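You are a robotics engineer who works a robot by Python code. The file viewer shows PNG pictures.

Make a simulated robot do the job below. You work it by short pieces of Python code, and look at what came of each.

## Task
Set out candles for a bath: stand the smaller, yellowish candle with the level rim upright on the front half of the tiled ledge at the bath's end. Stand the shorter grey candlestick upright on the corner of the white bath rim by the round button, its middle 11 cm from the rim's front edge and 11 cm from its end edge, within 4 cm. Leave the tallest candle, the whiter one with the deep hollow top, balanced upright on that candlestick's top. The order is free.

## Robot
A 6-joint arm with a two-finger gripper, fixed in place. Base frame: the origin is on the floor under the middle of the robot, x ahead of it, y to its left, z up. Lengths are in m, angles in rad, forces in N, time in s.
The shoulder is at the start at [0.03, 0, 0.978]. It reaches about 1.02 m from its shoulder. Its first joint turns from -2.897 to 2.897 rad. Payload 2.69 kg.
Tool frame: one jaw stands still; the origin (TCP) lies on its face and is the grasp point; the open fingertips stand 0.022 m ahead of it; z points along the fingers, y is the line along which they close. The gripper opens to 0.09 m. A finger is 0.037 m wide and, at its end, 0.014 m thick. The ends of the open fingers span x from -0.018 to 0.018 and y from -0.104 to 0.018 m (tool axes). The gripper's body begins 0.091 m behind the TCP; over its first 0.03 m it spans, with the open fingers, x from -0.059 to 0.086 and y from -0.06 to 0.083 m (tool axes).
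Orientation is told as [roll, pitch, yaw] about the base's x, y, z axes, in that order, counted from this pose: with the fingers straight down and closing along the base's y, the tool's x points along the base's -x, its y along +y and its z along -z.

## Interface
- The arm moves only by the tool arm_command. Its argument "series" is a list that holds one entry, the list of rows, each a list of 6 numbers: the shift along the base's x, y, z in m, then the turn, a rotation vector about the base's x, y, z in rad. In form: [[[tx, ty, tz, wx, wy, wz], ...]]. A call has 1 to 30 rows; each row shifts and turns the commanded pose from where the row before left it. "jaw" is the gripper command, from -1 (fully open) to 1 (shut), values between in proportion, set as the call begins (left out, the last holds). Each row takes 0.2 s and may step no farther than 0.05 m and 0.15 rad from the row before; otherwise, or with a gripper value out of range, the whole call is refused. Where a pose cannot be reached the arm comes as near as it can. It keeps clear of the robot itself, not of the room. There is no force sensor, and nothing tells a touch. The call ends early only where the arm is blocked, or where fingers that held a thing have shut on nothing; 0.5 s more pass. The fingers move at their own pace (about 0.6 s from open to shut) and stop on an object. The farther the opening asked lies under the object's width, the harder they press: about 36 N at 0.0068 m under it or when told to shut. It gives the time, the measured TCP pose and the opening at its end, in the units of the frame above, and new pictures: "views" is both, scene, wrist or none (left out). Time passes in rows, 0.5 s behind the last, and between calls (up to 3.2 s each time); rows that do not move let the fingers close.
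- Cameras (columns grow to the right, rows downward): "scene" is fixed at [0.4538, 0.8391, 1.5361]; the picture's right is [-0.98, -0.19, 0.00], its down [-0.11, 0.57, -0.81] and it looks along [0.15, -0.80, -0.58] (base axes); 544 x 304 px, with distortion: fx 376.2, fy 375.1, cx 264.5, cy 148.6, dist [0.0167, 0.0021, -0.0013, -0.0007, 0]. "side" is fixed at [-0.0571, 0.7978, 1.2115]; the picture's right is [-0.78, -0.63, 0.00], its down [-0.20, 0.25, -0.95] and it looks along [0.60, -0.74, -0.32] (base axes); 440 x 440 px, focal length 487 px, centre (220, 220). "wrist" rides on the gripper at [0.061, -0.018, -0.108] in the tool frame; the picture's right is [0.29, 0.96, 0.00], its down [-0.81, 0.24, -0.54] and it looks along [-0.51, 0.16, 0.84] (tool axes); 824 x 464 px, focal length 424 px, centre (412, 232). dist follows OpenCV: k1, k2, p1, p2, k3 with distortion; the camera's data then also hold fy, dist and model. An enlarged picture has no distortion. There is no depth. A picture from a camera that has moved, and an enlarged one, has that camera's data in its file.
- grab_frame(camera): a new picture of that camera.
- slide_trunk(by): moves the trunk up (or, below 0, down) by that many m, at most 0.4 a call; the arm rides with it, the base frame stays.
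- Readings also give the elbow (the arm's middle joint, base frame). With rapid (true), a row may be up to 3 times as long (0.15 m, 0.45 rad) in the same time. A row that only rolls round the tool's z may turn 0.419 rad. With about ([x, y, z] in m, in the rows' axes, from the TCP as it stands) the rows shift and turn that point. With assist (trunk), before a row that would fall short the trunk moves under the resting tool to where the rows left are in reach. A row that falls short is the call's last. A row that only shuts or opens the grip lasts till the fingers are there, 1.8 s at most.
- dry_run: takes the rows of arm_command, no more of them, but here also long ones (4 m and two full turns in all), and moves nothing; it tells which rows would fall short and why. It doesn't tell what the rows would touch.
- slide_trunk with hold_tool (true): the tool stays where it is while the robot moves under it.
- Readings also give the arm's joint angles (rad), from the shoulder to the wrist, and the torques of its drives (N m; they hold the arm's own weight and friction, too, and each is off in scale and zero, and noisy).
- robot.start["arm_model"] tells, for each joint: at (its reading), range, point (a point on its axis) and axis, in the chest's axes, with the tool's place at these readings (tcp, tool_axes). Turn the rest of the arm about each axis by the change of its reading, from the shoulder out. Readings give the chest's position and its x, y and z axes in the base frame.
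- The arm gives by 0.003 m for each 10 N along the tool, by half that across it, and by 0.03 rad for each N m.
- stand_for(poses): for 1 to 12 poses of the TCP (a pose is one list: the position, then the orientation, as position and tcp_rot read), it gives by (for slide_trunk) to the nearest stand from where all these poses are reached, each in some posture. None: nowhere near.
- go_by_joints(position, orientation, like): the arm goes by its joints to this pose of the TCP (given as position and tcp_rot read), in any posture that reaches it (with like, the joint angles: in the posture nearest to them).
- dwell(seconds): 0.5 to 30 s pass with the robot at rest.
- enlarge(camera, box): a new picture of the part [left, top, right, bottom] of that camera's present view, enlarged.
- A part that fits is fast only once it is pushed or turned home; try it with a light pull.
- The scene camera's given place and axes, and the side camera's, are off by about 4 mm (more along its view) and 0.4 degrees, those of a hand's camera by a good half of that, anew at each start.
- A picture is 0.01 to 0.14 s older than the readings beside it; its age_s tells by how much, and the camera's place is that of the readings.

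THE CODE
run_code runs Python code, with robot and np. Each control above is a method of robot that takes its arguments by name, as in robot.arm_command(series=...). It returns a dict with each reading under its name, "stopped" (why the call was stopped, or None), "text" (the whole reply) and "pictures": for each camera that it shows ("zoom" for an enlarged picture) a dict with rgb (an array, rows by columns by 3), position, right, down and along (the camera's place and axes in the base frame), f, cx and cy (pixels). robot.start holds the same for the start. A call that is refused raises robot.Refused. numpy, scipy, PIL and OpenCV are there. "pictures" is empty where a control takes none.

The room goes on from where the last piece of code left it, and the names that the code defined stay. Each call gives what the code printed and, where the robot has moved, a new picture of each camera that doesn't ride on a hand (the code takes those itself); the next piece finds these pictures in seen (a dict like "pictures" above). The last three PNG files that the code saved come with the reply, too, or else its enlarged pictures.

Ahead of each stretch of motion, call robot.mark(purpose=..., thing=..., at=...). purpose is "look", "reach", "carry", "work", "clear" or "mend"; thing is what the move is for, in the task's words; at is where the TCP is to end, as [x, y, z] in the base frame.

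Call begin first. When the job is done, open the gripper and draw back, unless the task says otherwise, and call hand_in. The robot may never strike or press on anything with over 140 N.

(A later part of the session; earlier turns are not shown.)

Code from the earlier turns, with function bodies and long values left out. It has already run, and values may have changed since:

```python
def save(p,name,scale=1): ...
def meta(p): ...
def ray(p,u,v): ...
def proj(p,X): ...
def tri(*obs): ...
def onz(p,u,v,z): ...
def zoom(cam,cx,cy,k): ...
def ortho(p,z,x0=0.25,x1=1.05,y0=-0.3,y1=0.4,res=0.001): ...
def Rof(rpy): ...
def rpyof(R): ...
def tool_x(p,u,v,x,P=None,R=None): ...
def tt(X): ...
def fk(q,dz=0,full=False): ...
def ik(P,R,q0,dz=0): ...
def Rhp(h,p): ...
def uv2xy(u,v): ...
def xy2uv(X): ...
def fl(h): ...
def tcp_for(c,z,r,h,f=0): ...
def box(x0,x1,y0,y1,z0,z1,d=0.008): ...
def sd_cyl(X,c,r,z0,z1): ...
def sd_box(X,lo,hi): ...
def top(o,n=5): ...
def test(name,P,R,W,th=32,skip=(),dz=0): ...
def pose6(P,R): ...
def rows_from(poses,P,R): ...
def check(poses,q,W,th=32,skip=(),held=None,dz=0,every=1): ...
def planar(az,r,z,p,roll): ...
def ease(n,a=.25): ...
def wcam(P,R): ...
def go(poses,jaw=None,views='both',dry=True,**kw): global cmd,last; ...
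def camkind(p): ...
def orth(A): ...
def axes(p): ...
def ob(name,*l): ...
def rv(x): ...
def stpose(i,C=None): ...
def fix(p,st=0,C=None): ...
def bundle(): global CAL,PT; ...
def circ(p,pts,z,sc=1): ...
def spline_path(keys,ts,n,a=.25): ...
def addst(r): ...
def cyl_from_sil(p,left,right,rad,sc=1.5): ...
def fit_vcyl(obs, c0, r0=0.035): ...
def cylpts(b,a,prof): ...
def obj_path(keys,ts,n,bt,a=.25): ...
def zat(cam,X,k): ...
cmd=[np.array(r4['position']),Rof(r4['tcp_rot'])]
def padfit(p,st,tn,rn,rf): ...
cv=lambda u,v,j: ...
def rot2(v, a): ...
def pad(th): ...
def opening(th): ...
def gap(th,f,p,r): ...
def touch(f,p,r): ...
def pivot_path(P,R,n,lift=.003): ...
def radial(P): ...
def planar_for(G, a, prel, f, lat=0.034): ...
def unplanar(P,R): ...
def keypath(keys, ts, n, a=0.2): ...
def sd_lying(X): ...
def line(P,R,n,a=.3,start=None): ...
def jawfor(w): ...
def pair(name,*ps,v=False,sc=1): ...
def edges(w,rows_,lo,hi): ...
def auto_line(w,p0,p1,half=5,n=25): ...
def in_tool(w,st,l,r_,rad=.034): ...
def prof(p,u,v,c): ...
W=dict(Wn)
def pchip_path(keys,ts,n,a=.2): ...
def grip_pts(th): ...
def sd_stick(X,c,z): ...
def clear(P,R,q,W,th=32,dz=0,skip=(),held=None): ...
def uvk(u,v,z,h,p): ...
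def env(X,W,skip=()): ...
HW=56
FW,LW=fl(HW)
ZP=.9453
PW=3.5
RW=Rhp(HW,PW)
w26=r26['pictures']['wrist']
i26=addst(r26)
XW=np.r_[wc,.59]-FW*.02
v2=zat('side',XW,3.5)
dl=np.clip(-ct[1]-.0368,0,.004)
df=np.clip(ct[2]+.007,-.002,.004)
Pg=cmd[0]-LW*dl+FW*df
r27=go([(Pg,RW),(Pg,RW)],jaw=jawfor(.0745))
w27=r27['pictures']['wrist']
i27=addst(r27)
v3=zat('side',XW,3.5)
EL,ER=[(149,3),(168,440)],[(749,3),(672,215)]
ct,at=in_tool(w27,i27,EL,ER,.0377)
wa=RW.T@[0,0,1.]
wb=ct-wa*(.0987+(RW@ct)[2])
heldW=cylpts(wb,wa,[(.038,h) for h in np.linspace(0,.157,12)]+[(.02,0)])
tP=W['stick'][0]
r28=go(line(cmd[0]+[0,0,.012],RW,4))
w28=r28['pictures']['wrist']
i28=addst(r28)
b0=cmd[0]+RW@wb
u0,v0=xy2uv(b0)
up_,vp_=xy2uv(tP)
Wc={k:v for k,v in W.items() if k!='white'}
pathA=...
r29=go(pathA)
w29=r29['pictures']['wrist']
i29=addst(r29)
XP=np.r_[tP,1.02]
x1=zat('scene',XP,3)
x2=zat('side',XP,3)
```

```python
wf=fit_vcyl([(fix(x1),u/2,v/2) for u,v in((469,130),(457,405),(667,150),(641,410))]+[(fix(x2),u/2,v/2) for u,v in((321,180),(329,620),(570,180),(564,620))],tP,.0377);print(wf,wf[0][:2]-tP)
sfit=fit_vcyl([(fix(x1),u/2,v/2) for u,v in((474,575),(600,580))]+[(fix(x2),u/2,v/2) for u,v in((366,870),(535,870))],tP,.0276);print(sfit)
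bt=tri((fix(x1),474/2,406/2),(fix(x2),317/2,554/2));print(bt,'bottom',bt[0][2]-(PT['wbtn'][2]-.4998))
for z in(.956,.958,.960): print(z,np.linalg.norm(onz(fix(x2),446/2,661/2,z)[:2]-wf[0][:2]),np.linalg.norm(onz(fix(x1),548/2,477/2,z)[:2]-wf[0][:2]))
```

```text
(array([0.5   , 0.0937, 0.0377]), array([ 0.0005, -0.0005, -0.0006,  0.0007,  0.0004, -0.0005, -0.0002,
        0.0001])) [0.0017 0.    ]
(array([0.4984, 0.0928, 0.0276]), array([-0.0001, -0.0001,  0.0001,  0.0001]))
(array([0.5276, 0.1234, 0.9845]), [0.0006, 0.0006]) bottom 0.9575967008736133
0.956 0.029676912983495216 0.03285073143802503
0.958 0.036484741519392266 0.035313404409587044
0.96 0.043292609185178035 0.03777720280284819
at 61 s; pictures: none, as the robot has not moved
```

```python
Pf=cmd[0]+[-.0015,0,-.0132]
robot.mark(purpose='carry',thing='tallest, whiter candle',at=[float(x) for x in Pf])
r30=go(line(Pf,RW,5,.4));w30=r30['pictures']['wrist']
x3=zat('scene',XP,3);x4=zat('side',XP,3);save(x3,'a1.png',2);save(x4,'a2.png',2)
```

```text
t: 62.0
position: [0.4696, 0.1182, 1.0439]
tcp_rot: [-0.008, -1.511, 0.985]
grip_width: 0.0805
joint angles: [0.251, 0.164, 0.0, 2.487, -1.299, -1.36, 0.471]
joint torques: [0.9, -16.55, -0.23, -7.96, 1.35, -2.45, -0.11]
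elbow: [0.1328, -0.0257, 1.3725]
joints allow a turn about the tool's z of: [2.443, -3.491]
trunk travel left (down, up): [-0.047, 0.493]
chest position: [0.0013, 0.0004, 0.9781]
chest axes: [[1.0, 0.0, -0.0022], [0.0, 1.0, 0.0002], [0.0022, -0.0002, 1.0]]
stopped None err [-0.0004 -0.0012  0.0001] [ 0.0008 -0.0011 -0.0004]
at 62 s; pictures: scene, side, a1.png, a2.png
```

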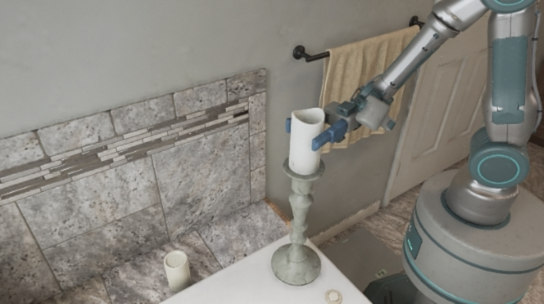

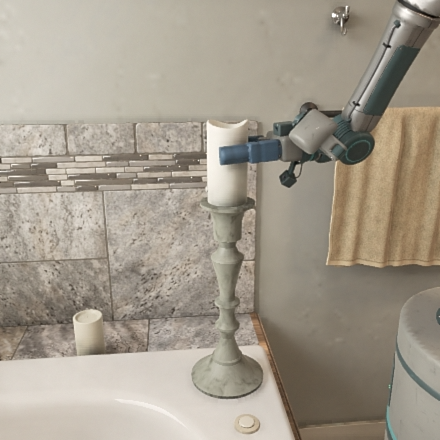

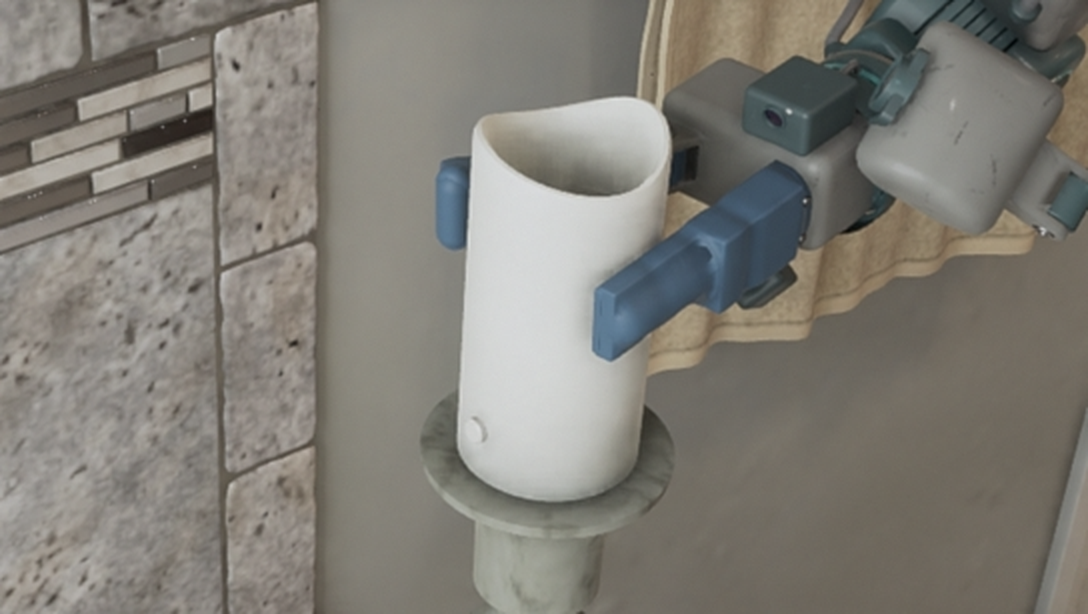

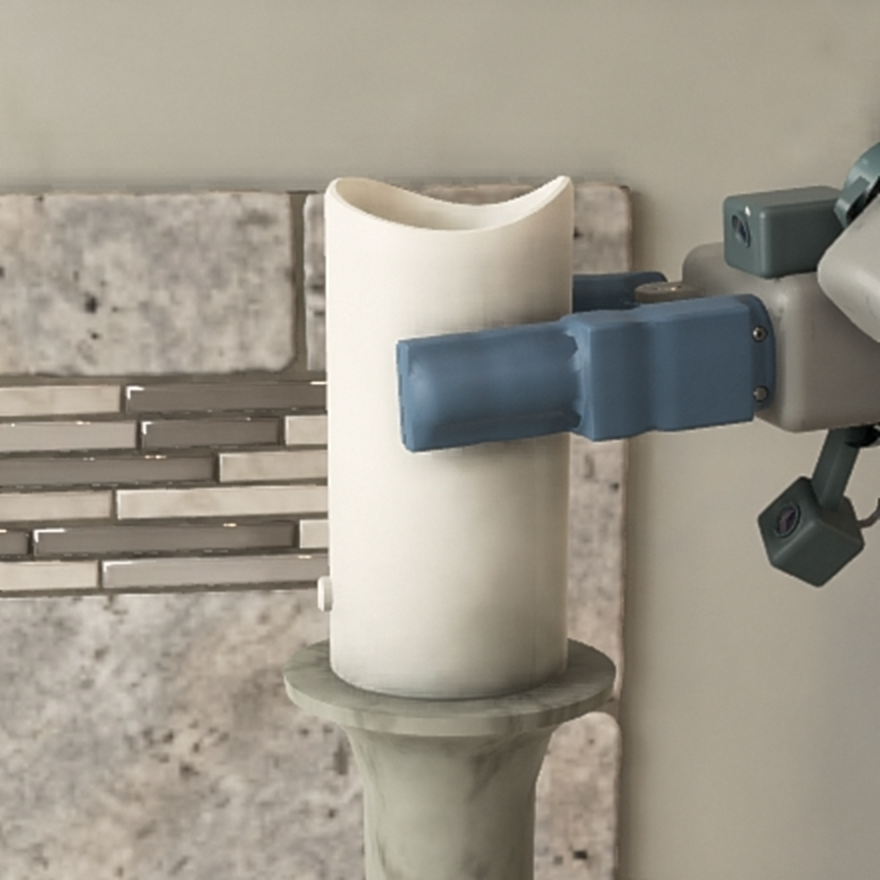

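```python
r31=go([(cmd[0]-[0,0,.0012],RW)],views='none')
Pr=cmd[0].copy();Pend=Pr-FW*.13+LW*.012+[0,0,.04]
robot.mark(purpose='clear',thing='tallest, whiter candle',at=[float(x) for x in Pend])
r32=go([(Pr,RW),(Pr,RW),(Pr+LW*.0015,RW),(Pr+LW*.003-FW*.003,RW)],jaw=-1);w32=r32['pictures']['wrist'];save(w32,'w.png',1.5)
x5=zat('scene',XP,3);x6=zat('side',XP,3);save(x5,'a1.png',2);save(x6,'a2.png',2)
W['white']=[tP.copy(),ZP]
pathB=pchip_path([[*cmd[0],HW,PW],[*(Pr-FW*.035+LW*.008+[0,0,.005]),HW+.5,PW],[*Pend,HW+5,PW]],[0,.3,1],9,.3)
check(pathB,r32['joint angles'],W,32)
print(robot.dry_run(series=[rows_from(pathB,*cmd)])['text'])
```

```text
t: 62.2
position: [0.4696, 0.118, 1.0437]
tcp_rot: [-0.007, -1.509, 0.989]
grip_width: 0.0805
joint angles: [0.251, 0.164, 0.0, 2.487, -1.299, -1.36, 0.469]
joint torques: [1.06, -14.94, -0.26, -8.1, 1.21, -2.08, -0.18]
elbow: [0.1328, -0.0257, 1.3725]
joints allow a turn about the tool's z of: [2.443, -3.491]
trunk travel left (down, up): [-0.047, 0.493]
chest position: [0.0013, 0.0005, 0.9781]
chest axes: [[1.0, 0.0, -0.0021], [0.0, 1.0, 0.0001], [0.0021, -0.0001, 1.0]]
stopped None err [-0.0004 -0.0014  0.0011] [-0.0008  0.      0.0046]
t: 63.6
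position: [0.4655, 0.1174, 1.043]
tcp_rot: [0.024, -1.51, 0.954]
grip_width: 0.0899
joint angles: [0.258, 0.162, 0.0, 2.499, -1.302, -1.365, 0.463]
joint torques: [0.62, -14.31, -0.32, -6.79, 0.88, -1.68, -0.02]
elbow: [0.1319, -0.0259, 1.3722]
joints allow a turn about the tool's z of: [2.443, -3.316]
trunk travel left (down, up): [-0.047, 0.493]
chest position: [0.001, 0.0004, 0.9781]
chest axes: [[1.0, 0.0, -0.0018], [0.0, 1.0, 0.0002], [0.0018, -0.0002, 1.0]]
stopped None err [-0.0003 -0.0012  0.0004] [0.0011 0.001  0.0006]
0 [0.463 0.116 1.043] [ 0.26  0.16  2.5  -1.3  -1.37  0.46] 0.0 [('moving-white', 0.001), ('fixed-white', 0.004), ('body-white', 0.051)]
1 [0.456 0.109 1.044] [ 0.29  0.15  2.51 -1.33 -1.38  0.46] 0.0 [('moving-white', 0.004), ('fixed-white', 0.005), ('body-white', 0.061)]
2 [0.446 0.097 1.047] [ 0.34  0.13  2.52 -1.38 -1.4   0.48] 0.0 [('fixed-white', 0.008), ('moving-white', 0.01), ('body-white', 0.076)]
3 [0.434 0.083 1.051] [ 0.4   0.11  2.53 -1.44 -1.43  0.49] 0.0 [('fixed-white', 0.014), ('moving-white', 0.019), ('fixed-stick', 0.085)]
4 [0.422 0.068 1.057] [ 0.46  0.1   2.53 -1.51 -1.47  0.52] 0.0 [('fixed-white', 0.026), ('moving-white', 0.03), ('fixed-stick', 0.092)]
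5 [0.41  0.052 1.065] [ 0.53  0.08  2.52 -1.59 -1.51  0.55] 0.0 [('fixed-white', 0.041), ('moving-white', 0.044), ('fixed-stick', 0.102)]
6 [0.399 0.035 1.073] [ 0.6   0.06  2.5  -1.66 -1.56  0.58] 0.0 [('fixed-white', 0.058), ('moving-white', 0.06), ('fixed-stick', 0.116)]
7 [0.391 0.023 1.08 ] [ 0.64  0.05  2.49 -1.71 -1.59  0.6 ] 0.0 [('fixed-white', 0.071), ('moving-white', 0.072), ('fixed-stick', 0.127)]
8 [0.387 0.018 1.083] [ 0.66  0.05  2.48 -1.73 -1.61  0.6 ] 0.0 [('fixed-white', 0.076), ('moving-white', 0.077), ('fixed-stick', 0.132)]
every row is in reach
at 64 s; pictures: scene, side, w.png, a1.png, a2.png
```

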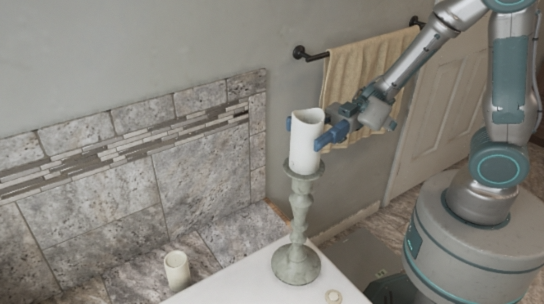

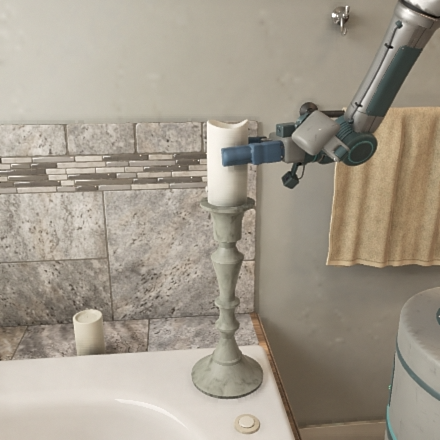

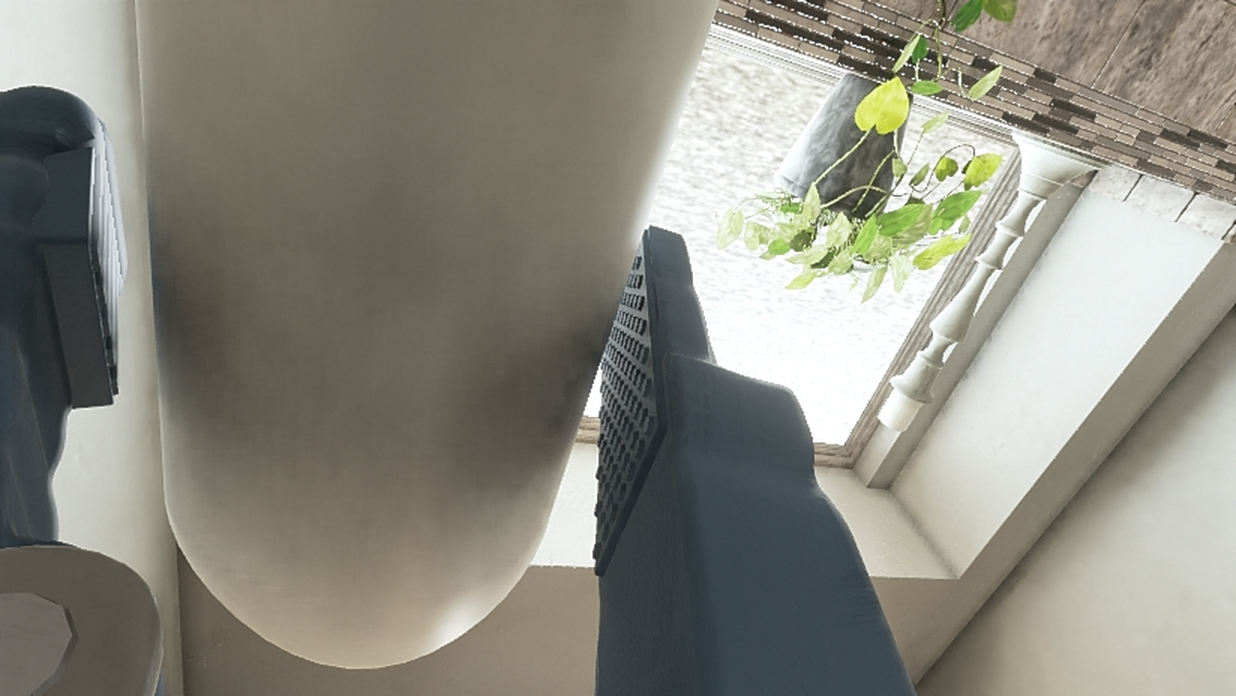

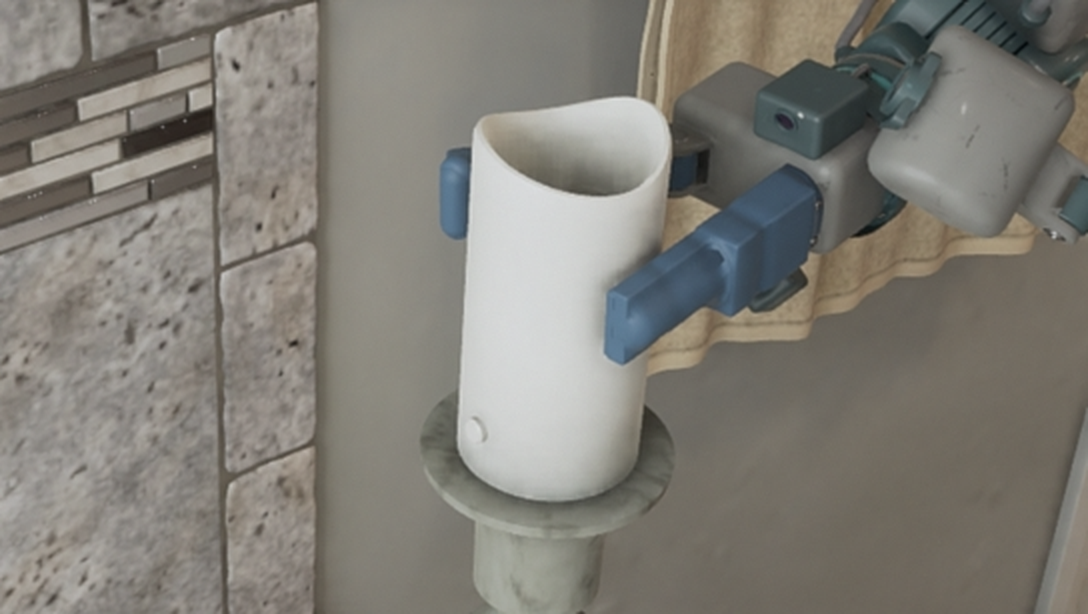

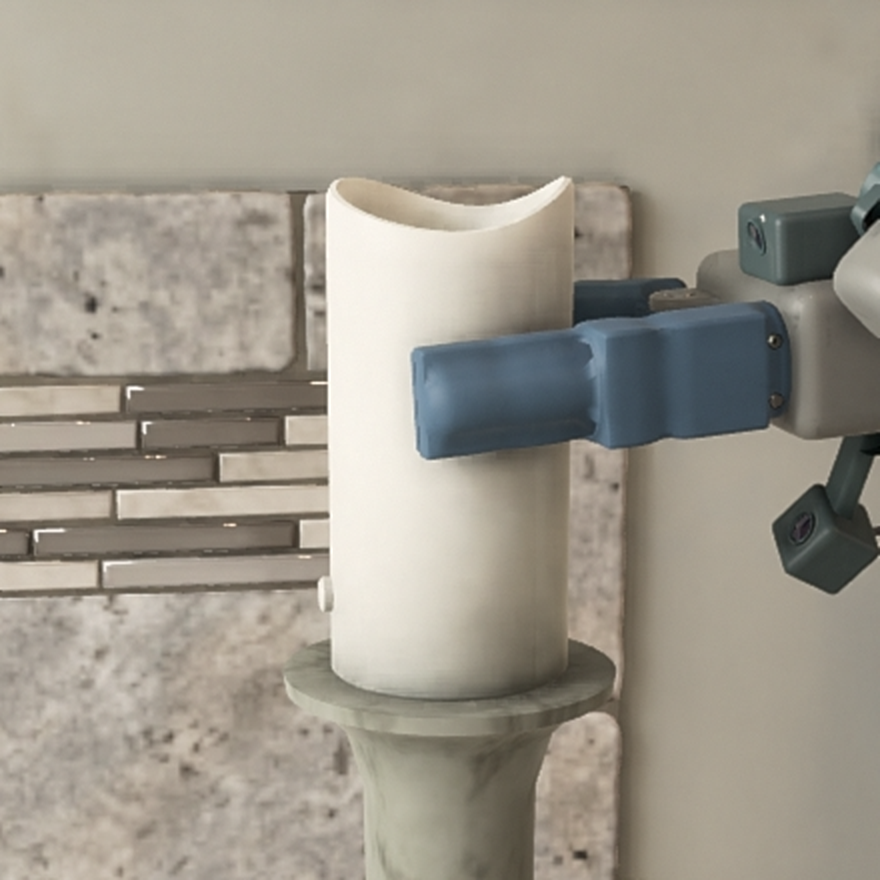

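```python
Pend=Pr-FW*.165+LW*.012+[0,0,.045]
pathB=pchip_path([[*cmd[0],HW,PW],[*(Pr-FW*.035+LW*.008+[0,0,.005]),HW+1,PW],[*Pend,HW+5,PW]],[0,.26,1],10,.3)
robot.mark(purpose='clear',thing='tallest, whiter candle',at=[float(x) for x in Pend])
r33=go(pathB);w33=r33['pictures']['wrist'];i33=addst(r33);save(w33,'w.png',1.5)
y1=zoom('scene',260,200,1.45);y2=zoom('side',190,265,1.35);save(y1,'a1.png',2.5);save(y2,'a2.png',2.5)
```

```text
t: 66.8
position: [0.3685, -0.0105, 1.0866]
tcp_rot: [0.051, -1.513, 1.011]
grip_width: 0.0899
joint angles: [0.775, 0.045, 0.0, 2.463, -1.824, -1.681, 0.613]
joint torques: [0.37, -11.61, -0.19, -7.3, 1.21, -1.43, -0.02]
elbow: [0.0689, -0.0411, 1.3829]
joints allow a turn about the tool's z of: [2.269, -3.491]
trunk travel left (down, up): [-0.047, 0.493]
chest position: [0.0011, -0.0002, 0.9787]
chest axes: [[1.0, 0.0, -0.0014], [0.0, 1.0, 0.0007], [0.0014, -0.0007, 1.0]]
stopped None err [ 0.0007  0.0002 -0.001 ] [ 0.0044  0.0009 -0.0027]
at 67 s; pictures: scene, side, w.png, a1.png, a2.png
```

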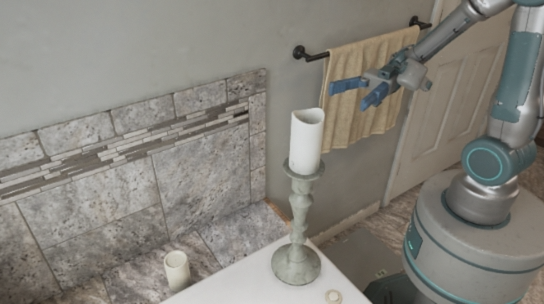

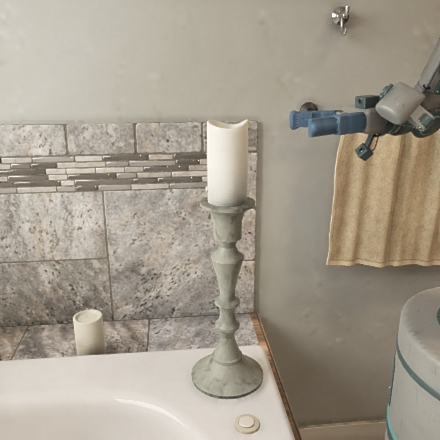

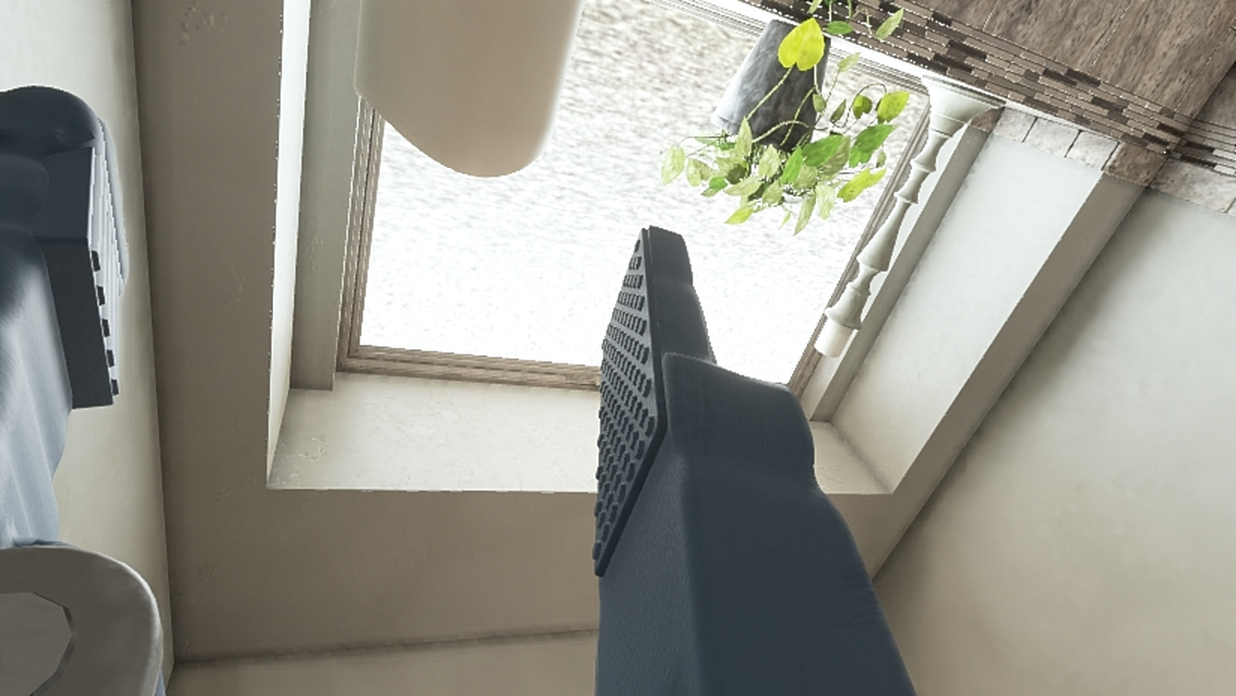

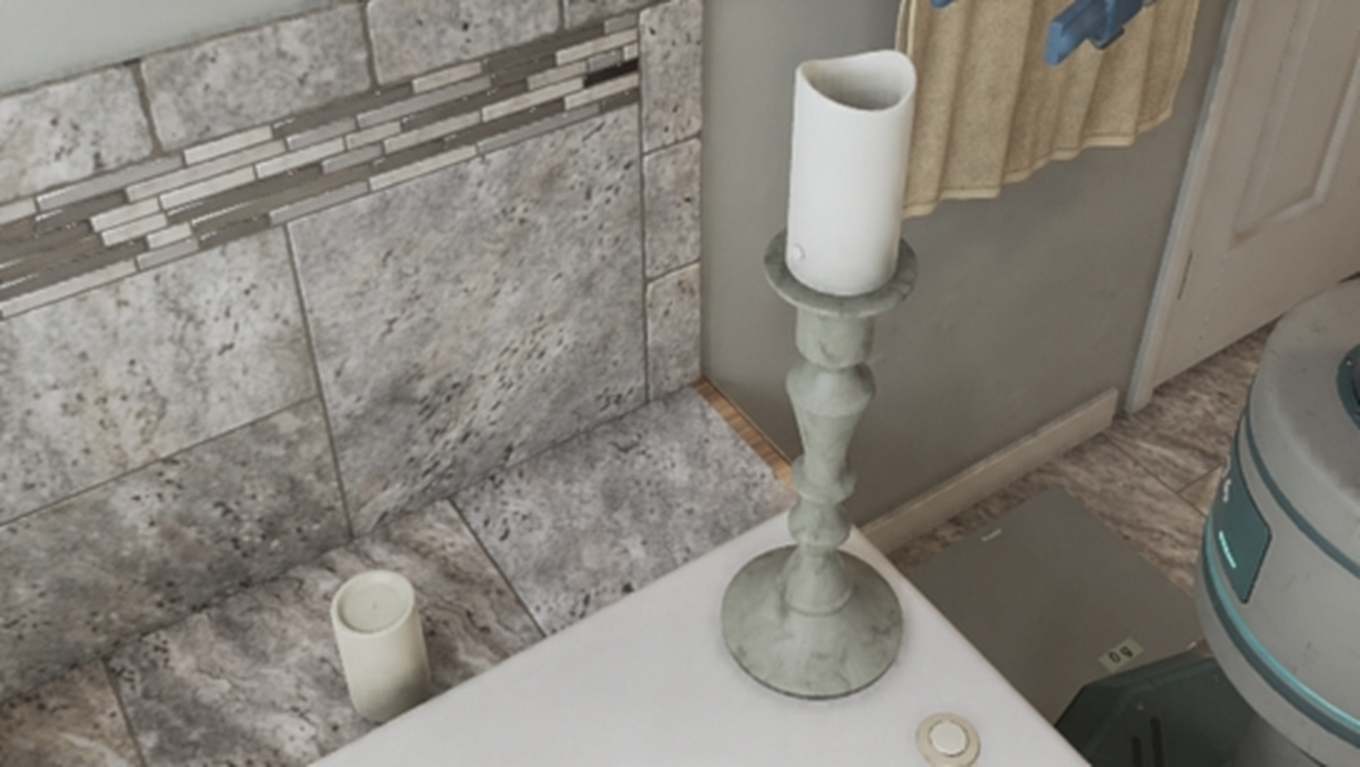

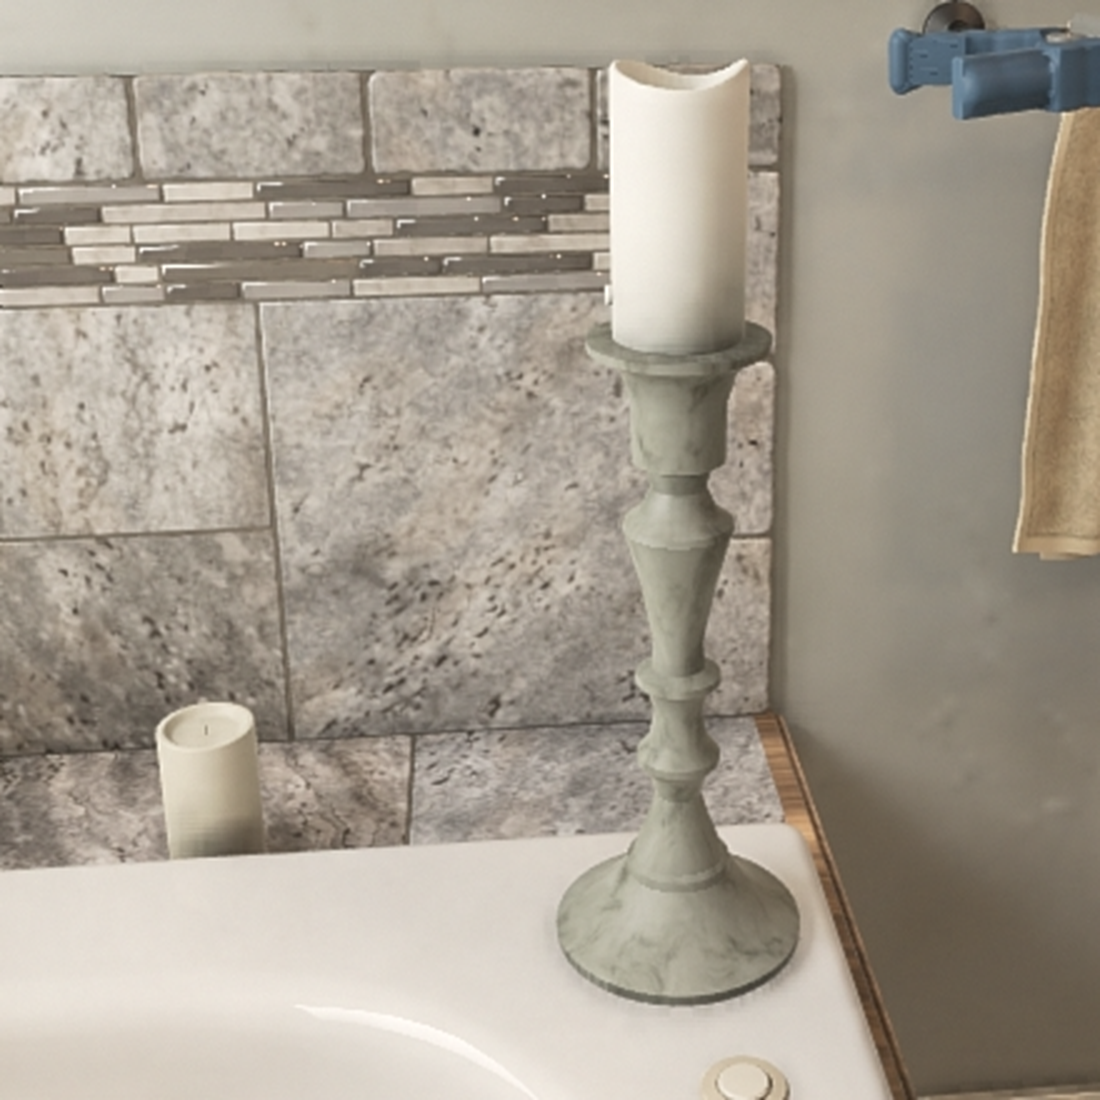

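```python
b=tri((fix(y1),812/2.5,617/2.5),(fix(y2),678/2.5,921/2.5));u,v=xy2uv(b[0]);print('stick from front, end edge',u-.312,v+.407,b)
y=tri((fix(y1),375/2.5,609/2.5),(fix(y2),206/2.5,735/2.5));u,v=xy2uv(y[0]);print('yellow from ledge front',u-.312,'of',1.305-.312,y)
wf=fit_vcyl([(fix(y1),u/2.5,v/2.5) for u,v in((795,100),(787,245),(914,100),(898,250))]+[(fix(y2),u/2.5,v/2.5) for u,v in((610,100),(613,330),(750,100),(744,330))],tP,.0377);print('white off plate centre',wf[0][:2]-tP)
```

```text
stick from front, end edge 0.10554655429065629 0.11998535751638034 (array([0.4982, 0.0923, 0.5542]), [0.0008, 0.0008])
yellow from ledge front 0.4248759766745011 of 0.9929999999999999 (array([0.847 , 0.1951, 0.6083]), [0.0002, 0.0002])
white off plate centre [ 0.0004 -0.0004]
at 67 s; pictures: none, as the robot has not moved
```

Request:
hand_in()

```text
Handed in.
```

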